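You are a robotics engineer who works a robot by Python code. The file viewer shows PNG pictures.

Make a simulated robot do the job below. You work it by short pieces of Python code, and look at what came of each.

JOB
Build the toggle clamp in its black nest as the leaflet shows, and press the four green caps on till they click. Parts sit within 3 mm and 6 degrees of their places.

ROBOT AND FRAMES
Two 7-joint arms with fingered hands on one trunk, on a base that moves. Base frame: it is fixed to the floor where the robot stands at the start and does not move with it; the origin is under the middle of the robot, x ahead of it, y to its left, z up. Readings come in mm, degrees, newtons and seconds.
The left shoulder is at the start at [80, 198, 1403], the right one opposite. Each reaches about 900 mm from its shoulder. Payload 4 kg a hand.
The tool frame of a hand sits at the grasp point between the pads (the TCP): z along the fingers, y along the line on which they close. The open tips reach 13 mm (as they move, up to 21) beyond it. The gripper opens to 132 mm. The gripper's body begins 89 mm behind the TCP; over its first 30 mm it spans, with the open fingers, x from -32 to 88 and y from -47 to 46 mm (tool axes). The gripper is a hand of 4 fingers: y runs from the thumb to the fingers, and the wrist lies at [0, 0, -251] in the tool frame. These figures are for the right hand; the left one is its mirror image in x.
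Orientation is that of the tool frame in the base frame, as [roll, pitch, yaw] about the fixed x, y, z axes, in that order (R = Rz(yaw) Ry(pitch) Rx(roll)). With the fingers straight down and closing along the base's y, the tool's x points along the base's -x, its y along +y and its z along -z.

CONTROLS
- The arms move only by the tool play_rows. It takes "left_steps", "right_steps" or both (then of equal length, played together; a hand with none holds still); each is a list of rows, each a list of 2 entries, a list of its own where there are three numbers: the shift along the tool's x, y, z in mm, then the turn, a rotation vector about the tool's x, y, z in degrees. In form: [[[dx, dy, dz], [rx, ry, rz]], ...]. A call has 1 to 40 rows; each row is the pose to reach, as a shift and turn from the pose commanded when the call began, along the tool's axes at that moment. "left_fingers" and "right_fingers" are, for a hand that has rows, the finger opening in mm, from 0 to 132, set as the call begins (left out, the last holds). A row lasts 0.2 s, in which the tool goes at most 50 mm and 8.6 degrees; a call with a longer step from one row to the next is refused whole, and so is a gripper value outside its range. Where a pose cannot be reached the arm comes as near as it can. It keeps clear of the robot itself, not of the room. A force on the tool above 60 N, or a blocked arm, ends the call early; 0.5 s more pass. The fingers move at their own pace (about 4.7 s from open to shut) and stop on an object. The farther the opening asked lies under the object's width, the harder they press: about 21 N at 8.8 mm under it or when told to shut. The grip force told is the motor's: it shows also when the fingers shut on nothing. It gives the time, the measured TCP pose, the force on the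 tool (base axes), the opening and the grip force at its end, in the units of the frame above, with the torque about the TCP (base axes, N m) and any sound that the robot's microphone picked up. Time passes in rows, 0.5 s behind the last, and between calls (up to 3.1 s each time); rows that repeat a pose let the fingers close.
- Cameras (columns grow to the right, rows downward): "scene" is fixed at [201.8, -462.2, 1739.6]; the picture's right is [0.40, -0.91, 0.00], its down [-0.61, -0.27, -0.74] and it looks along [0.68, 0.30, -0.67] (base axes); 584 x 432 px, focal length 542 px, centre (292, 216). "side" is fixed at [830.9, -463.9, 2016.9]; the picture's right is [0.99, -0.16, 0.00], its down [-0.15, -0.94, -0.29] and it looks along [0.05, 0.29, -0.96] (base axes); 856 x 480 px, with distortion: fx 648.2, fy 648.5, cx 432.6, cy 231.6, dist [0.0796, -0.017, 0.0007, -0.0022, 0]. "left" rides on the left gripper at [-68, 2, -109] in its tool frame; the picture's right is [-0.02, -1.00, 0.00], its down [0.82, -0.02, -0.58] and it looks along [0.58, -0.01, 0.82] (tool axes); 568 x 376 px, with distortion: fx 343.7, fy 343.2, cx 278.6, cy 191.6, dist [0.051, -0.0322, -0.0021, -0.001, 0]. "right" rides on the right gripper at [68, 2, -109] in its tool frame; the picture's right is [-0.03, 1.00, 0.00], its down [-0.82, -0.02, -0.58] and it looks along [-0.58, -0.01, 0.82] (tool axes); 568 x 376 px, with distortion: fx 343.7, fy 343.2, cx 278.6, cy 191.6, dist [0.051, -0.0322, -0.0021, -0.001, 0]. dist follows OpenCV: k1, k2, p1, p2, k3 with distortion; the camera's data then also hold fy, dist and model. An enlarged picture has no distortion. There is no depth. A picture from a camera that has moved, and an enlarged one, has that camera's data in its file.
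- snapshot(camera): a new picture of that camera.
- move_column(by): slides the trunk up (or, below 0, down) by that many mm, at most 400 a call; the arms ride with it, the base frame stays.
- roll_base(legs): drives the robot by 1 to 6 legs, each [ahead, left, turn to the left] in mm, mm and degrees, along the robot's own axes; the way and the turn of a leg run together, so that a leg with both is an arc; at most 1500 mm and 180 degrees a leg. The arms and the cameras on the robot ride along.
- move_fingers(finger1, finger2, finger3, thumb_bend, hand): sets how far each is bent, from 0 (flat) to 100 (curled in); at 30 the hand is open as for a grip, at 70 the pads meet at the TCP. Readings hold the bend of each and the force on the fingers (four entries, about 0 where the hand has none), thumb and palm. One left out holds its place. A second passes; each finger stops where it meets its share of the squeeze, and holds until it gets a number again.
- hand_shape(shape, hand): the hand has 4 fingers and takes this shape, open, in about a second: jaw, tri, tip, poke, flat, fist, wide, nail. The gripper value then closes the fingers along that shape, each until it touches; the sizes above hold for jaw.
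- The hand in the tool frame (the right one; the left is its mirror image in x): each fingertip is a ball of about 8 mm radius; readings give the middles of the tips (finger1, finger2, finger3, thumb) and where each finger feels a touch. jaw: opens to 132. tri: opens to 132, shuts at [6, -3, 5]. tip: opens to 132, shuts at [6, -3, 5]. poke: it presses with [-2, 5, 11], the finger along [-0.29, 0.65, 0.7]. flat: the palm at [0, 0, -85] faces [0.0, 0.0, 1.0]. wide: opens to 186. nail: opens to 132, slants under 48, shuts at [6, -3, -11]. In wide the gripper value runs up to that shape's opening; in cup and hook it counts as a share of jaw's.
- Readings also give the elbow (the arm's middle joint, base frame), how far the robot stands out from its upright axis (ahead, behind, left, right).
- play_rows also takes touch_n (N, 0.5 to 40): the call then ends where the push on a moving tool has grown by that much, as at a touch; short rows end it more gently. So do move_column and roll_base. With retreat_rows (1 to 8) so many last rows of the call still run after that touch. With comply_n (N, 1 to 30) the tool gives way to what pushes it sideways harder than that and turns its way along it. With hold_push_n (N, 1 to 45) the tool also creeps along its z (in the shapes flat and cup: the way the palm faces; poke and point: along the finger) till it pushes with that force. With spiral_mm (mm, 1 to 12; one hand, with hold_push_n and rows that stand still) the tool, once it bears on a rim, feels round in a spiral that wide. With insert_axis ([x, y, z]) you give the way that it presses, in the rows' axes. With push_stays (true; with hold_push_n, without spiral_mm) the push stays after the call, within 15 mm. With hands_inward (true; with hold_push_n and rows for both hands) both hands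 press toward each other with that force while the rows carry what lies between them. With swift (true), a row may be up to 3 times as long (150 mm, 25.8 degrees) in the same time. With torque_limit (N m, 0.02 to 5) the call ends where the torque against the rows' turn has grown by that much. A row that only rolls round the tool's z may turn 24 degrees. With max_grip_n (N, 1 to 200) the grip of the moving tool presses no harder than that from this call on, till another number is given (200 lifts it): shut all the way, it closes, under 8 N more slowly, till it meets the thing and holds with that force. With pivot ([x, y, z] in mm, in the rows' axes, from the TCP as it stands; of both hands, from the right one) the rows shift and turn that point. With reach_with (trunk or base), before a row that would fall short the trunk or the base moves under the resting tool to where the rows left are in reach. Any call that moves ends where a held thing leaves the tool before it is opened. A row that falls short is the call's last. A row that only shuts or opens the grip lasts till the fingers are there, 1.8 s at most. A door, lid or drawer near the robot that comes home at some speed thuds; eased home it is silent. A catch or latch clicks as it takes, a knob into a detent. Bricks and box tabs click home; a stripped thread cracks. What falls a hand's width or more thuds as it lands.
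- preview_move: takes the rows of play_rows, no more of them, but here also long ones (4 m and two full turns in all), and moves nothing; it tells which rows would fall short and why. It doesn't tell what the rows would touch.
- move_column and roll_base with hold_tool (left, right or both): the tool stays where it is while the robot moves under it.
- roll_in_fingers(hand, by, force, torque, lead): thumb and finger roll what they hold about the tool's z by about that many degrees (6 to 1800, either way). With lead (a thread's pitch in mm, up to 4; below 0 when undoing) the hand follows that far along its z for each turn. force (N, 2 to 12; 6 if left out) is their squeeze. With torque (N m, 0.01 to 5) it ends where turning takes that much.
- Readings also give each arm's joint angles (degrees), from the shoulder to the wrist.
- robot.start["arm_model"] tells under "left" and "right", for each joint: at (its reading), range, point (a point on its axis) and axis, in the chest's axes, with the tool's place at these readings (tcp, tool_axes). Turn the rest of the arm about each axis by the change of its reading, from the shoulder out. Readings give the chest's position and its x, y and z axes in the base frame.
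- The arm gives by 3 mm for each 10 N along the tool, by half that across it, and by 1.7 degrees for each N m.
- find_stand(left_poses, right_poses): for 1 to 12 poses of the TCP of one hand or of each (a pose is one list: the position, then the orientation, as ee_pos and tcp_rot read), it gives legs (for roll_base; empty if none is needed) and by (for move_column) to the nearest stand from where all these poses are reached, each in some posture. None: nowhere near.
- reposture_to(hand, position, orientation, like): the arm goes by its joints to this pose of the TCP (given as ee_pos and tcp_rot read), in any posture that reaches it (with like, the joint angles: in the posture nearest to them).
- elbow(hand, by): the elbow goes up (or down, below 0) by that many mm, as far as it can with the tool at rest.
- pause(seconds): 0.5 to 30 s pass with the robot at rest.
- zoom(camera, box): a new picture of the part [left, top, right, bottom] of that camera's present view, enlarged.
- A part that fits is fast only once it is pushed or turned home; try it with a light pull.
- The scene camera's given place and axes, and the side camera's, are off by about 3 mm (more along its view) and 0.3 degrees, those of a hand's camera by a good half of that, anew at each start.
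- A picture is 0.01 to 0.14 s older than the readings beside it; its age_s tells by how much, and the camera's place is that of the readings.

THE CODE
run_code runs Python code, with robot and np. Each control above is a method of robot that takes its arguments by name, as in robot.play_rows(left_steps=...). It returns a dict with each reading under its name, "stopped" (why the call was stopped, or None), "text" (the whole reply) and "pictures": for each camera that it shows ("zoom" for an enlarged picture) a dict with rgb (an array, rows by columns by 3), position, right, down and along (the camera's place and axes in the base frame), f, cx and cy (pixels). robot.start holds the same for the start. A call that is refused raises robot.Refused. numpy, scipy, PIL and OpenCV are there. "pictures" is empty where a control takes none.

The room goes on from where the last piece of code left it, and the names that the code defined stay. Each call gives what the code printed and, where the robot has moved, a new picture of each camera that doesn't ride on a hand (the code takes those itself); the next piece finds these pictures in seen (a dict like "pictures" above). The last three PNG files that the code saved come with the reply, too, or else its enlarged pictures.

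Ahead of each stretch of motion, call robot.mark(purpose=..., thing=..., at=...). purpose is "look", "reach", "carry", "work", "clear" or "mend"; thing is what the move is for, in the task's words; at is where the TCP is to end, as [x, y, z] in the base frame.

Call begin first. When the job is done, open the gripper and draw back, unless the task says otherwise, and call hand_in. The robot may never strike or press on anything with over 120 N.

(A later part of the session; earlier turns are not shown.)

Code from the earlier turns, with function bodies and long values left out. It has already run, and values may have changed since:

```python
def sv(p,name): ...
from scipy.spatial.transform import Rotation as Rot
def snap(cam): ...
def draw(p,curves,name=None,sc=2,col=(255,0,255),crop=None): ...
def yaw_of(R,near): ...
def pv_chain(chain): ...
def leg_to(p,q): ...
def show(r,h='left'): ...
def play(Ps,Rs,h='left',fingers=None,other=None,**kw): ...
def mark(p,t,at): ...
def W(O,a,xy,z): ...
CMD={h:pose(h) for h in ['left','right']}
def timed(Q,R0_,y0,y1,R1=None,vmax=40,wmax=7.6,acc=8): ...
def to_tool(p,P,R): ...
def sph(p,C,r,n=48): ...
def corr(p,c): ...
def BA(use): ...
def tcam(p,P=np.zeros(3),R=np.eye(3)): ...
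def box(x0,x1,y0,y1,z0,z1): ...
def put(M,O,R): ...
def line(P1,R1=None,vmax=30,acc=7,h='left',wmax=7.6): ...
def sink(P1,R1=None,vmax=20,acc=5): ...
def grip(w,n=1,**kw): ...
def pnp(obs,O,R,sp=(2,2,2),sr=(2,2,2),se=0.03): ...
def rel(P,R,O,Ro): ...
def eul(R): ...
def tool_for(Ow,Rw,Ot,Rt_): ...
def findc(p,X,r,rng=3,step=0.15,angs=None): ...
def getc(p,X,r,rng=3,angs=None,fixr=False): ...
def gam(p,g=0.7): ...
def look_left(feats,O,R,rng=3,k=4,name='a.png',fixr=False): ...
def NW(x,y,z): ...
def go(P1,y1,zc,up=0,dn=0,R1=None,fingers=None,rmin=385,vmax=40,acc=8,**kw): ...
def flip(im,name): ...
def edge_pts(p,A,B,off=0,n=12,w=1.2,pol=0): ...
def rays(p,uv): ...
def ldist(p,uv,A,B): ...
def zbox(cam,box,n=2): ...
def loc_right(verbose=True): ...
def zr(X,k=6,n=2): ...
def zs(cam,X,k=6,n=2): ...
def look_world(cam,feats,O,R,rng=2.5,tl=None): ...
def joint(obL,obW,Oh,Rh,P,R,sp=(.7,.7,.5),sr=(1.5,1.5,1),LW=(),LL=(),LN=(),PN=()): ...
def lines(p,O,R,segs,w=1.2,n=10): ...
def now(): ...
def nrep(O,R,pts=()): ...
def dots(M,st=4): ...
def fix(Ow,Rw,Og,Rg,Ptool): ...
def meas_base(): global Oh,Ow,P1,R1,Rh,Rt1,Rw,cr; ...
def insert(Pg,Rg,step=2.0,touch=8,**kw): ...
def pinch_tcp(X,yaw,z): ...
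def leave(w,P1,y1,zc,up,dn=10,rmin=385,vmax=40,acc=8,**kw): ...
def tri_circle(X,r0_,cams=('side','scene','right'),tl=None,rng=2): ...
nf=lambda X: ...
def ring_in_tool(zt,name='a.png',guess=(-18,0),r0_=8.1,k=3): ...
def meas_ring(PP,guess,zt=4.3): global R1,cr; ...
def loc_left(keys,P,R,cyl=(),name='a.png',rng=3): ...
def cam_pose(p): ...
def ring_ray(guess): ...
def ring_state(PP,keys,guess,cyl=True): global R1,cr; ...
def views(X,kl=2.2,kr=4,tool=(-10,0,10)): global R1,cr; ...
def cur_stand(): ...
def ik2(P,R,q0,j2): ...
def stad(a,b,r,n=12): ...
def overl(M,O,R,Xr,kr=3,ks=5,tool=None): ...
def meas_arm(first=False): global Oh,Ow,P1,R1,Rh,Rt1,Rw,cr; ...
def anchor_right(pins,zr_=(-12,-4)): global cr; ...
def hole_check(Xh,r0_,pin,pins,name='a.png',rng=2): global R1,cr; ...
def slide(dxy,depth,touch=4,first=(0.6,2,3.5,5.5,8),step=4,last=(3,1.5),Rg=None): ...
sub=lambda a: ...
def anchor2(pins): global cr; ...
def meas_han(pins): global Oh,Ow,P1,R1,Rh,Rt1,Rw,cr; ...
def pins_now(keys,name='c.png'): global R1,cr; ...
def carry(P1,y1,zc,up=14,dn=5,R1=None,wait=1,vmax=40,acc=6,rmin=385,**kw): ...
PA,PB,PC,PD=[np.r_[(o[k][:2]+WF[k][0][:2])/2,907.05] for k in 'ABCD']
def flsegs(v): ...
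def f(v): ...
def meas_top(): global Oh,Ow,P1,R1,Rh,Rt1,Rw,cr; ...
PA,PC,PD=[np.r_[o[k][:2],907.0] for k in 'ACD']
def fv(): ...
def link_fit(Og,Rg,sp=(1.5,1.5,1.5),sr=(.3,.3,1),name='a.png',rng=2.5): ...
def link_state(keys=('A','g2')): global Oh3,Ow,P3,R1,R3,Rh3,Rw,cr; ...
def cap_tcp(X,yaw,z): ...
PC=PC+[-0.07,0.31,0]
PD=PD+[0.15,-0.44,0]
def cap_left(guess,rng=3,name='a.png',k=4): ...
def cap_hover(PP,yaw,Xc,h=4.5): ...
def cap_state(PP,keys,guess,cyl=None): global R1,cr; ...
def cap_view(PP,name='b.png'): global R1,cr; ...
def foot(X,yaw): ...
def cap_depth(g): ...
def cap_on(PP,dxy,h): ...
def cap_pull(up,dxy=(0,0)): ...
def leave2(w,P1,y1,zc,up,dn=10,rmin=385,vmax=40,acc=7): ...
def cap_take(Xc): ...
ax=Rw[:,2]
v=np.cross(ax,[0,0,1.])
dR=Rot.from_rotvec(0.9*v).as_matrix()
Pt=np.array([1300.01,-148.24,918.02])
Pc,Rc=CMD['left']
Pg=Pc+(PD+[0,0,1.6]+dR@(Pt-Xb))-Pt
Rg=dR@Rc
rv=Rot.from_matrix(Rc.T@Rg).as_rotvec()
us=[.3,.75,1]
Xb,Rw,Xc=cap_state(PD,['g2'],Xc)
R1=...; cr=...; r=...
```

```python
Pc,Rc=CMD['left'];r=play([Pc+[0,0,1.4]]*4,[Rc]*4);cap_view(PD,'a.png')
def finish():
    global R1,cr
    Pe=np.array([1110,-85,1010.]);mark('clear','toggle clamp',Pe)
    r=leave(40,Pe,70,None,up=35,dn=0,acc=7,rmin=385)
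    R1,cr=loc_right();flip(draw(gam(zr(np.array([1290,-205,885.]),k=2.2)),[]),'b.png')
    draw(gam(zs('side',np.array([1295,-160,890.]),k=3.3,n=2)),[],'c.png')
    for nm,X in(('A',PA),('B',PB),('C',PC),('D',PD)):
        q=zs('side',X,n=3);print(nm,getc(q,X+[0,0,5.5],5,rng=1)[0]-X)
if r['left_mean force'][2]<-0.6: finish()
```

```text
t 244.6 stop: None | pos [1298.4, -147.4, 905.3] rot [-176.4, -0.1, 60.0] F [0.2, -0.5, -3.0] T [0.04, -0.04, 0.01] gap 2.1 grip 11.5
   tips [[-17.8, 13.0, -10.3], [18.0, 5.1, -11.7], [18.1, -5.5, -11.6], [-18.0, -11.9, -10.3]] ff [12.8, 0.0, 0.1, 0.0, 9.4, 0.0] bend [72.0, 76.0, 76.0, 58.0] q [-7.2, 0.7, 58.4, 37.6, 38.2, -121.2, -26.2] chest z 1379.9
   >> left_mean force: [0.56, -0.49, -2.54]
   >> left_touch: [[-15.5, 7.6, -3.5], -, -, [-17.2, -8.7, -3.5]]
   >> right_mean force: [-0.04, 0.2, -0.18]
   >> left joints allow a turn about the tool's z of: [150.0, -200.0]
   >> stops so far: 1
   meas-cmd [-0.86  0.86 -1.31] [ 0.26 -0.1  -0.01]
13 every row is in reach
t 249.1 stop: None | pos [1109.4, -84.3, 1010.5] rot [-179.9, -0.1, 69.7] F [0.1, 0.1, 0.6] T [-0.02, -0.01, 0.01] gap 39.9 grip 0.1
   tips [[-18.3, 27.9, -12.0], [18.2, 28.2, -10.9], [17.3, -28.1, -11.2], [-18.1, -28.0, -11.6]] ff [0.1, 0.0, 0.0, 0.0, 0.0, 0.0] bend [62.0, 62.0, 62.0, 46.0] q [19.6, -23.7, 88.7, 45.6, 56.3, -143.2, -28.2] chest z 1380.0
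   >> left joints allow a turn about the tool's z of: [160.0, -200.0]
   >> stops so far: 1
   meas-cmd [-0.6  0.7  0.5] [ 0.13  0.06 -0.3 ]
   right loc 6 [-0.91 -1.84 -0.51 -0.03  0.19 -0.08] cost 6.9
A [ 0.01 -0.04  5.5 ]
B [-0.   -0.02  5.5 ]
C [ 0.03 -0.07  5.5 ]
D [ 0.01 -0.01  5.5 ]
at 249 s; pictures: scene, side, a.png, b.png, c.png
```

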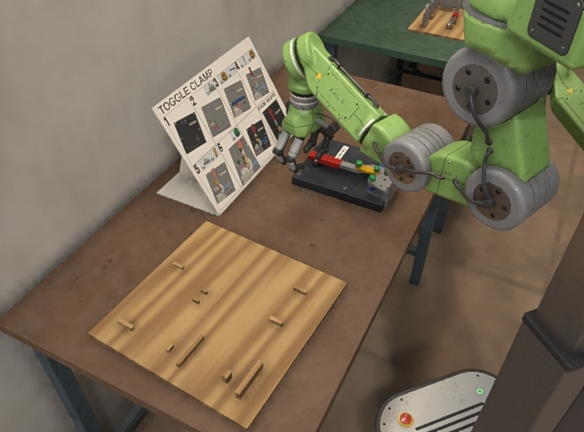

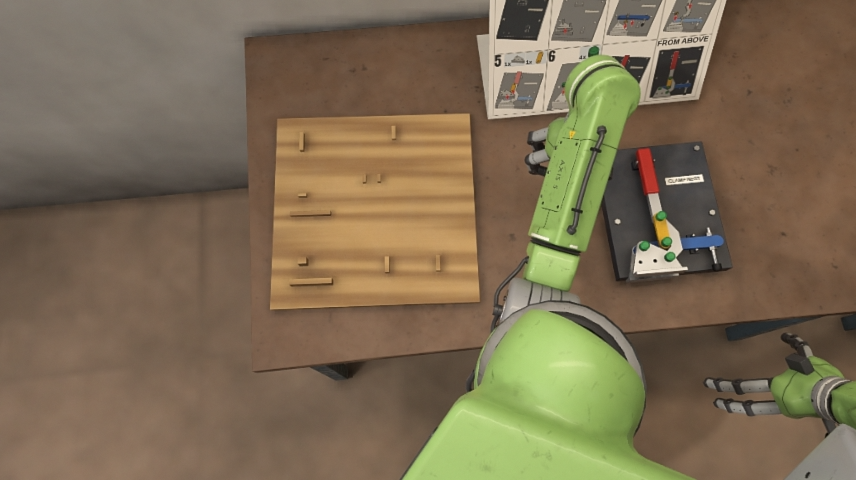

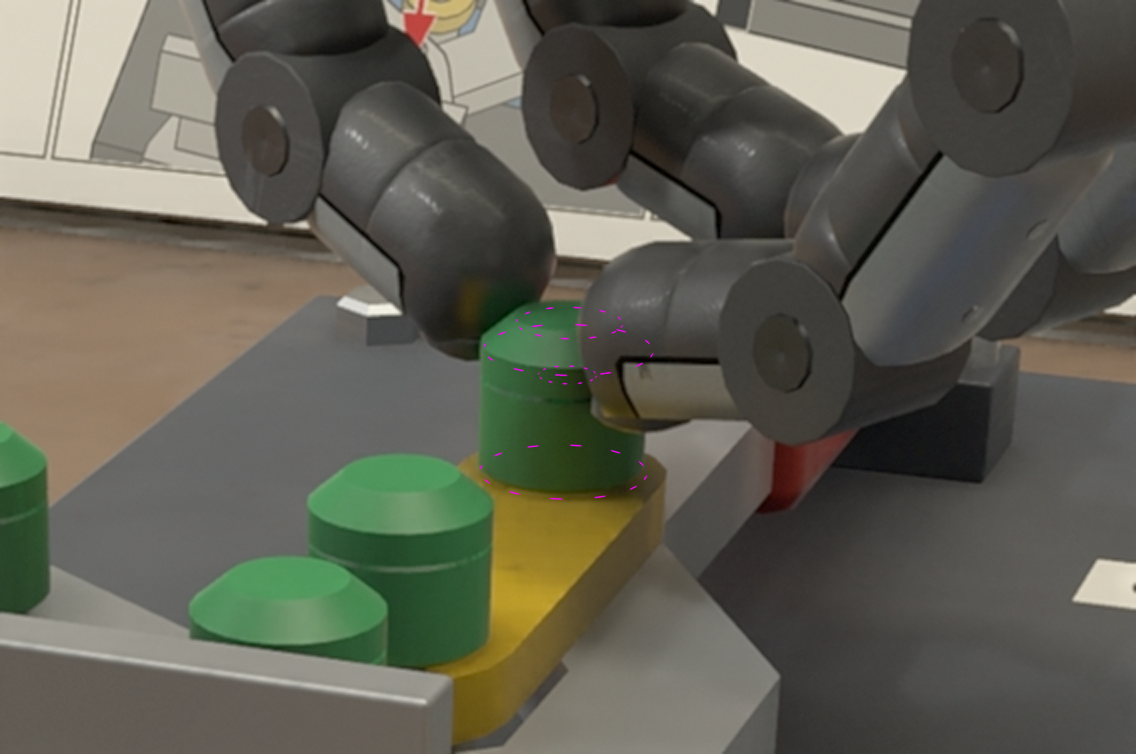

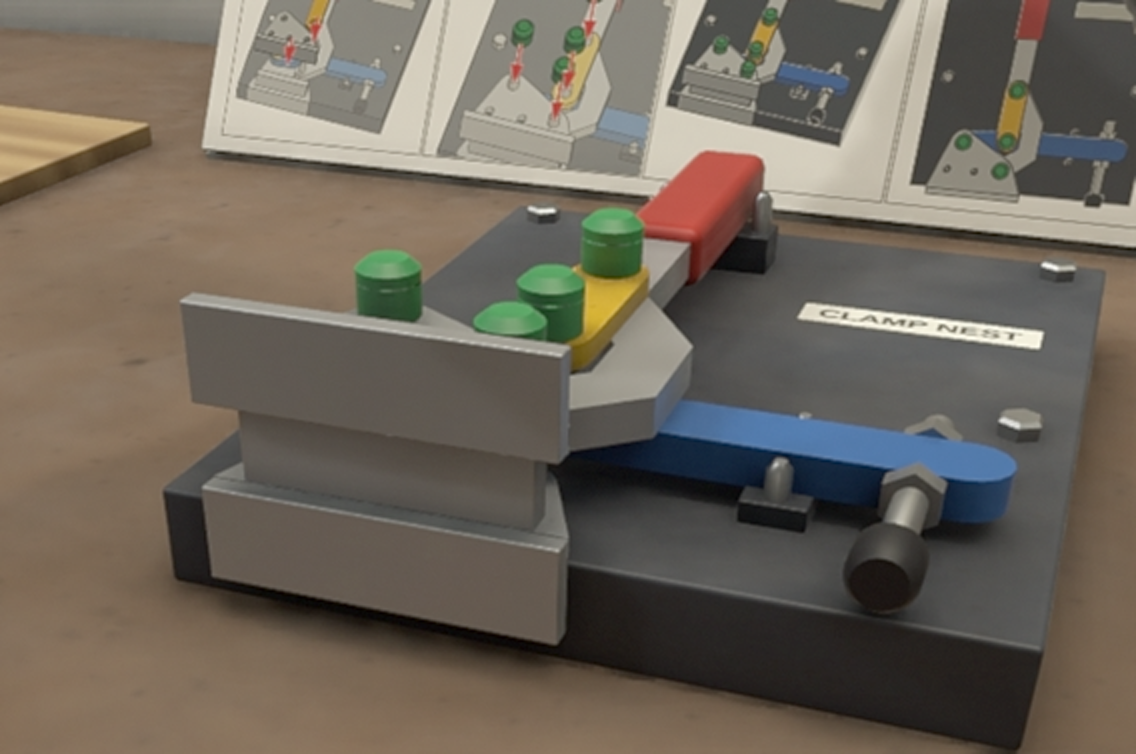

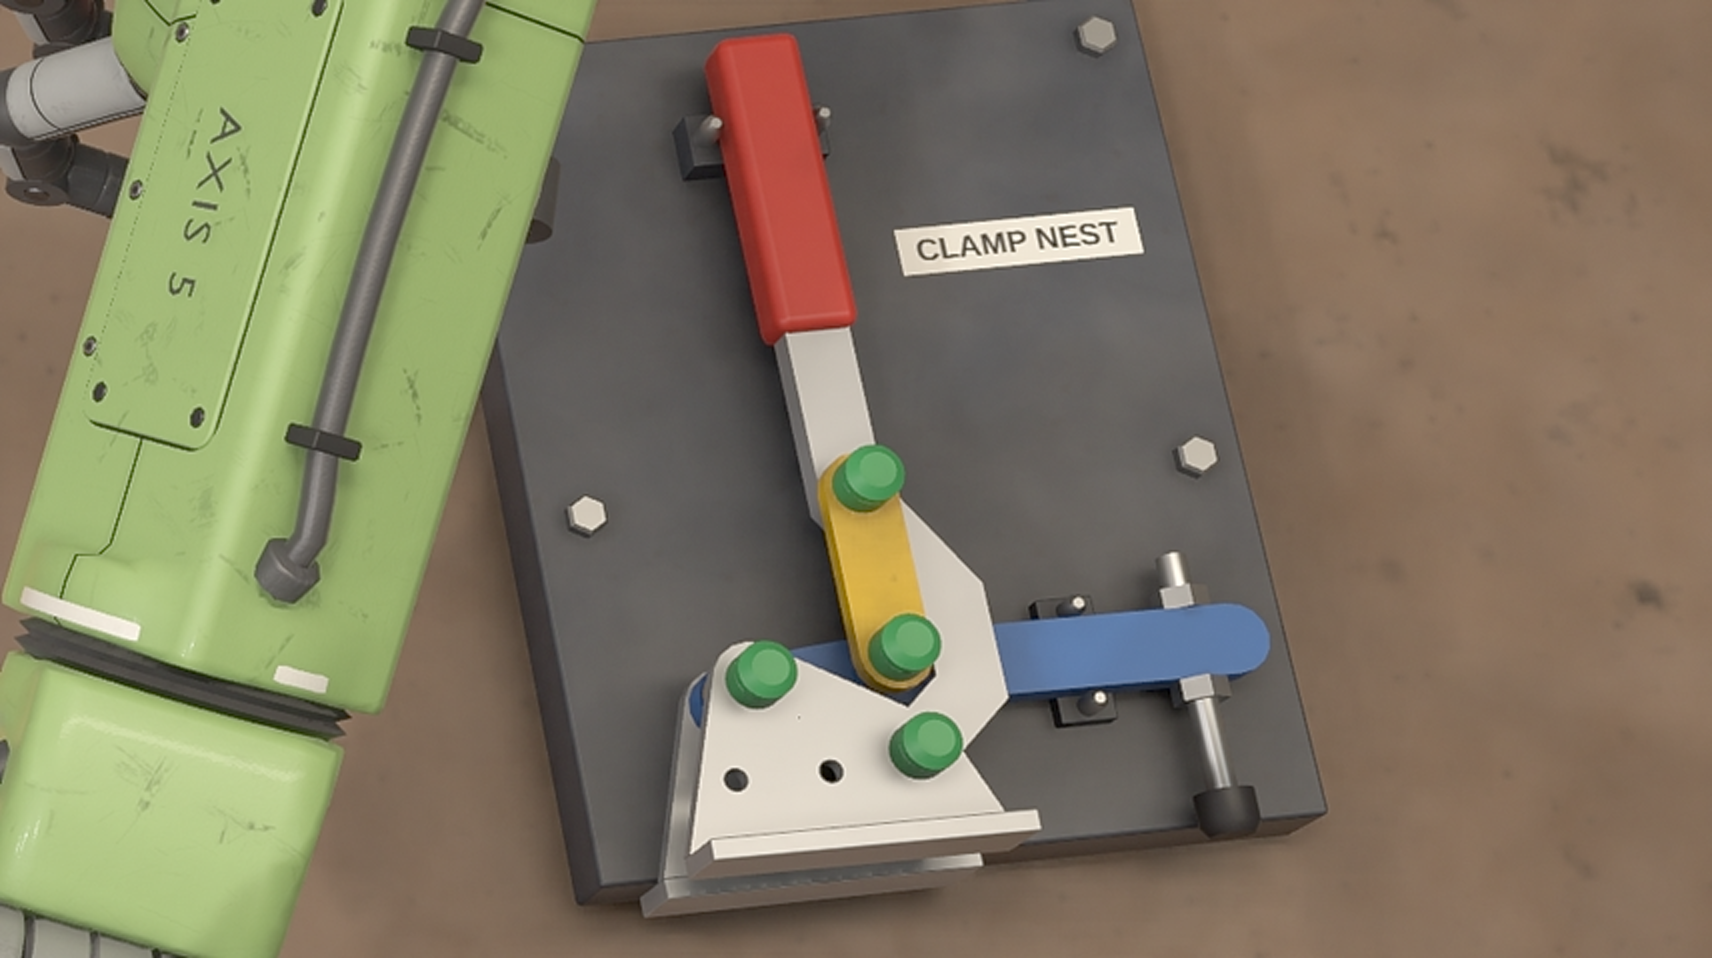

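Request:
hand_in()

```text
Handed in.
```

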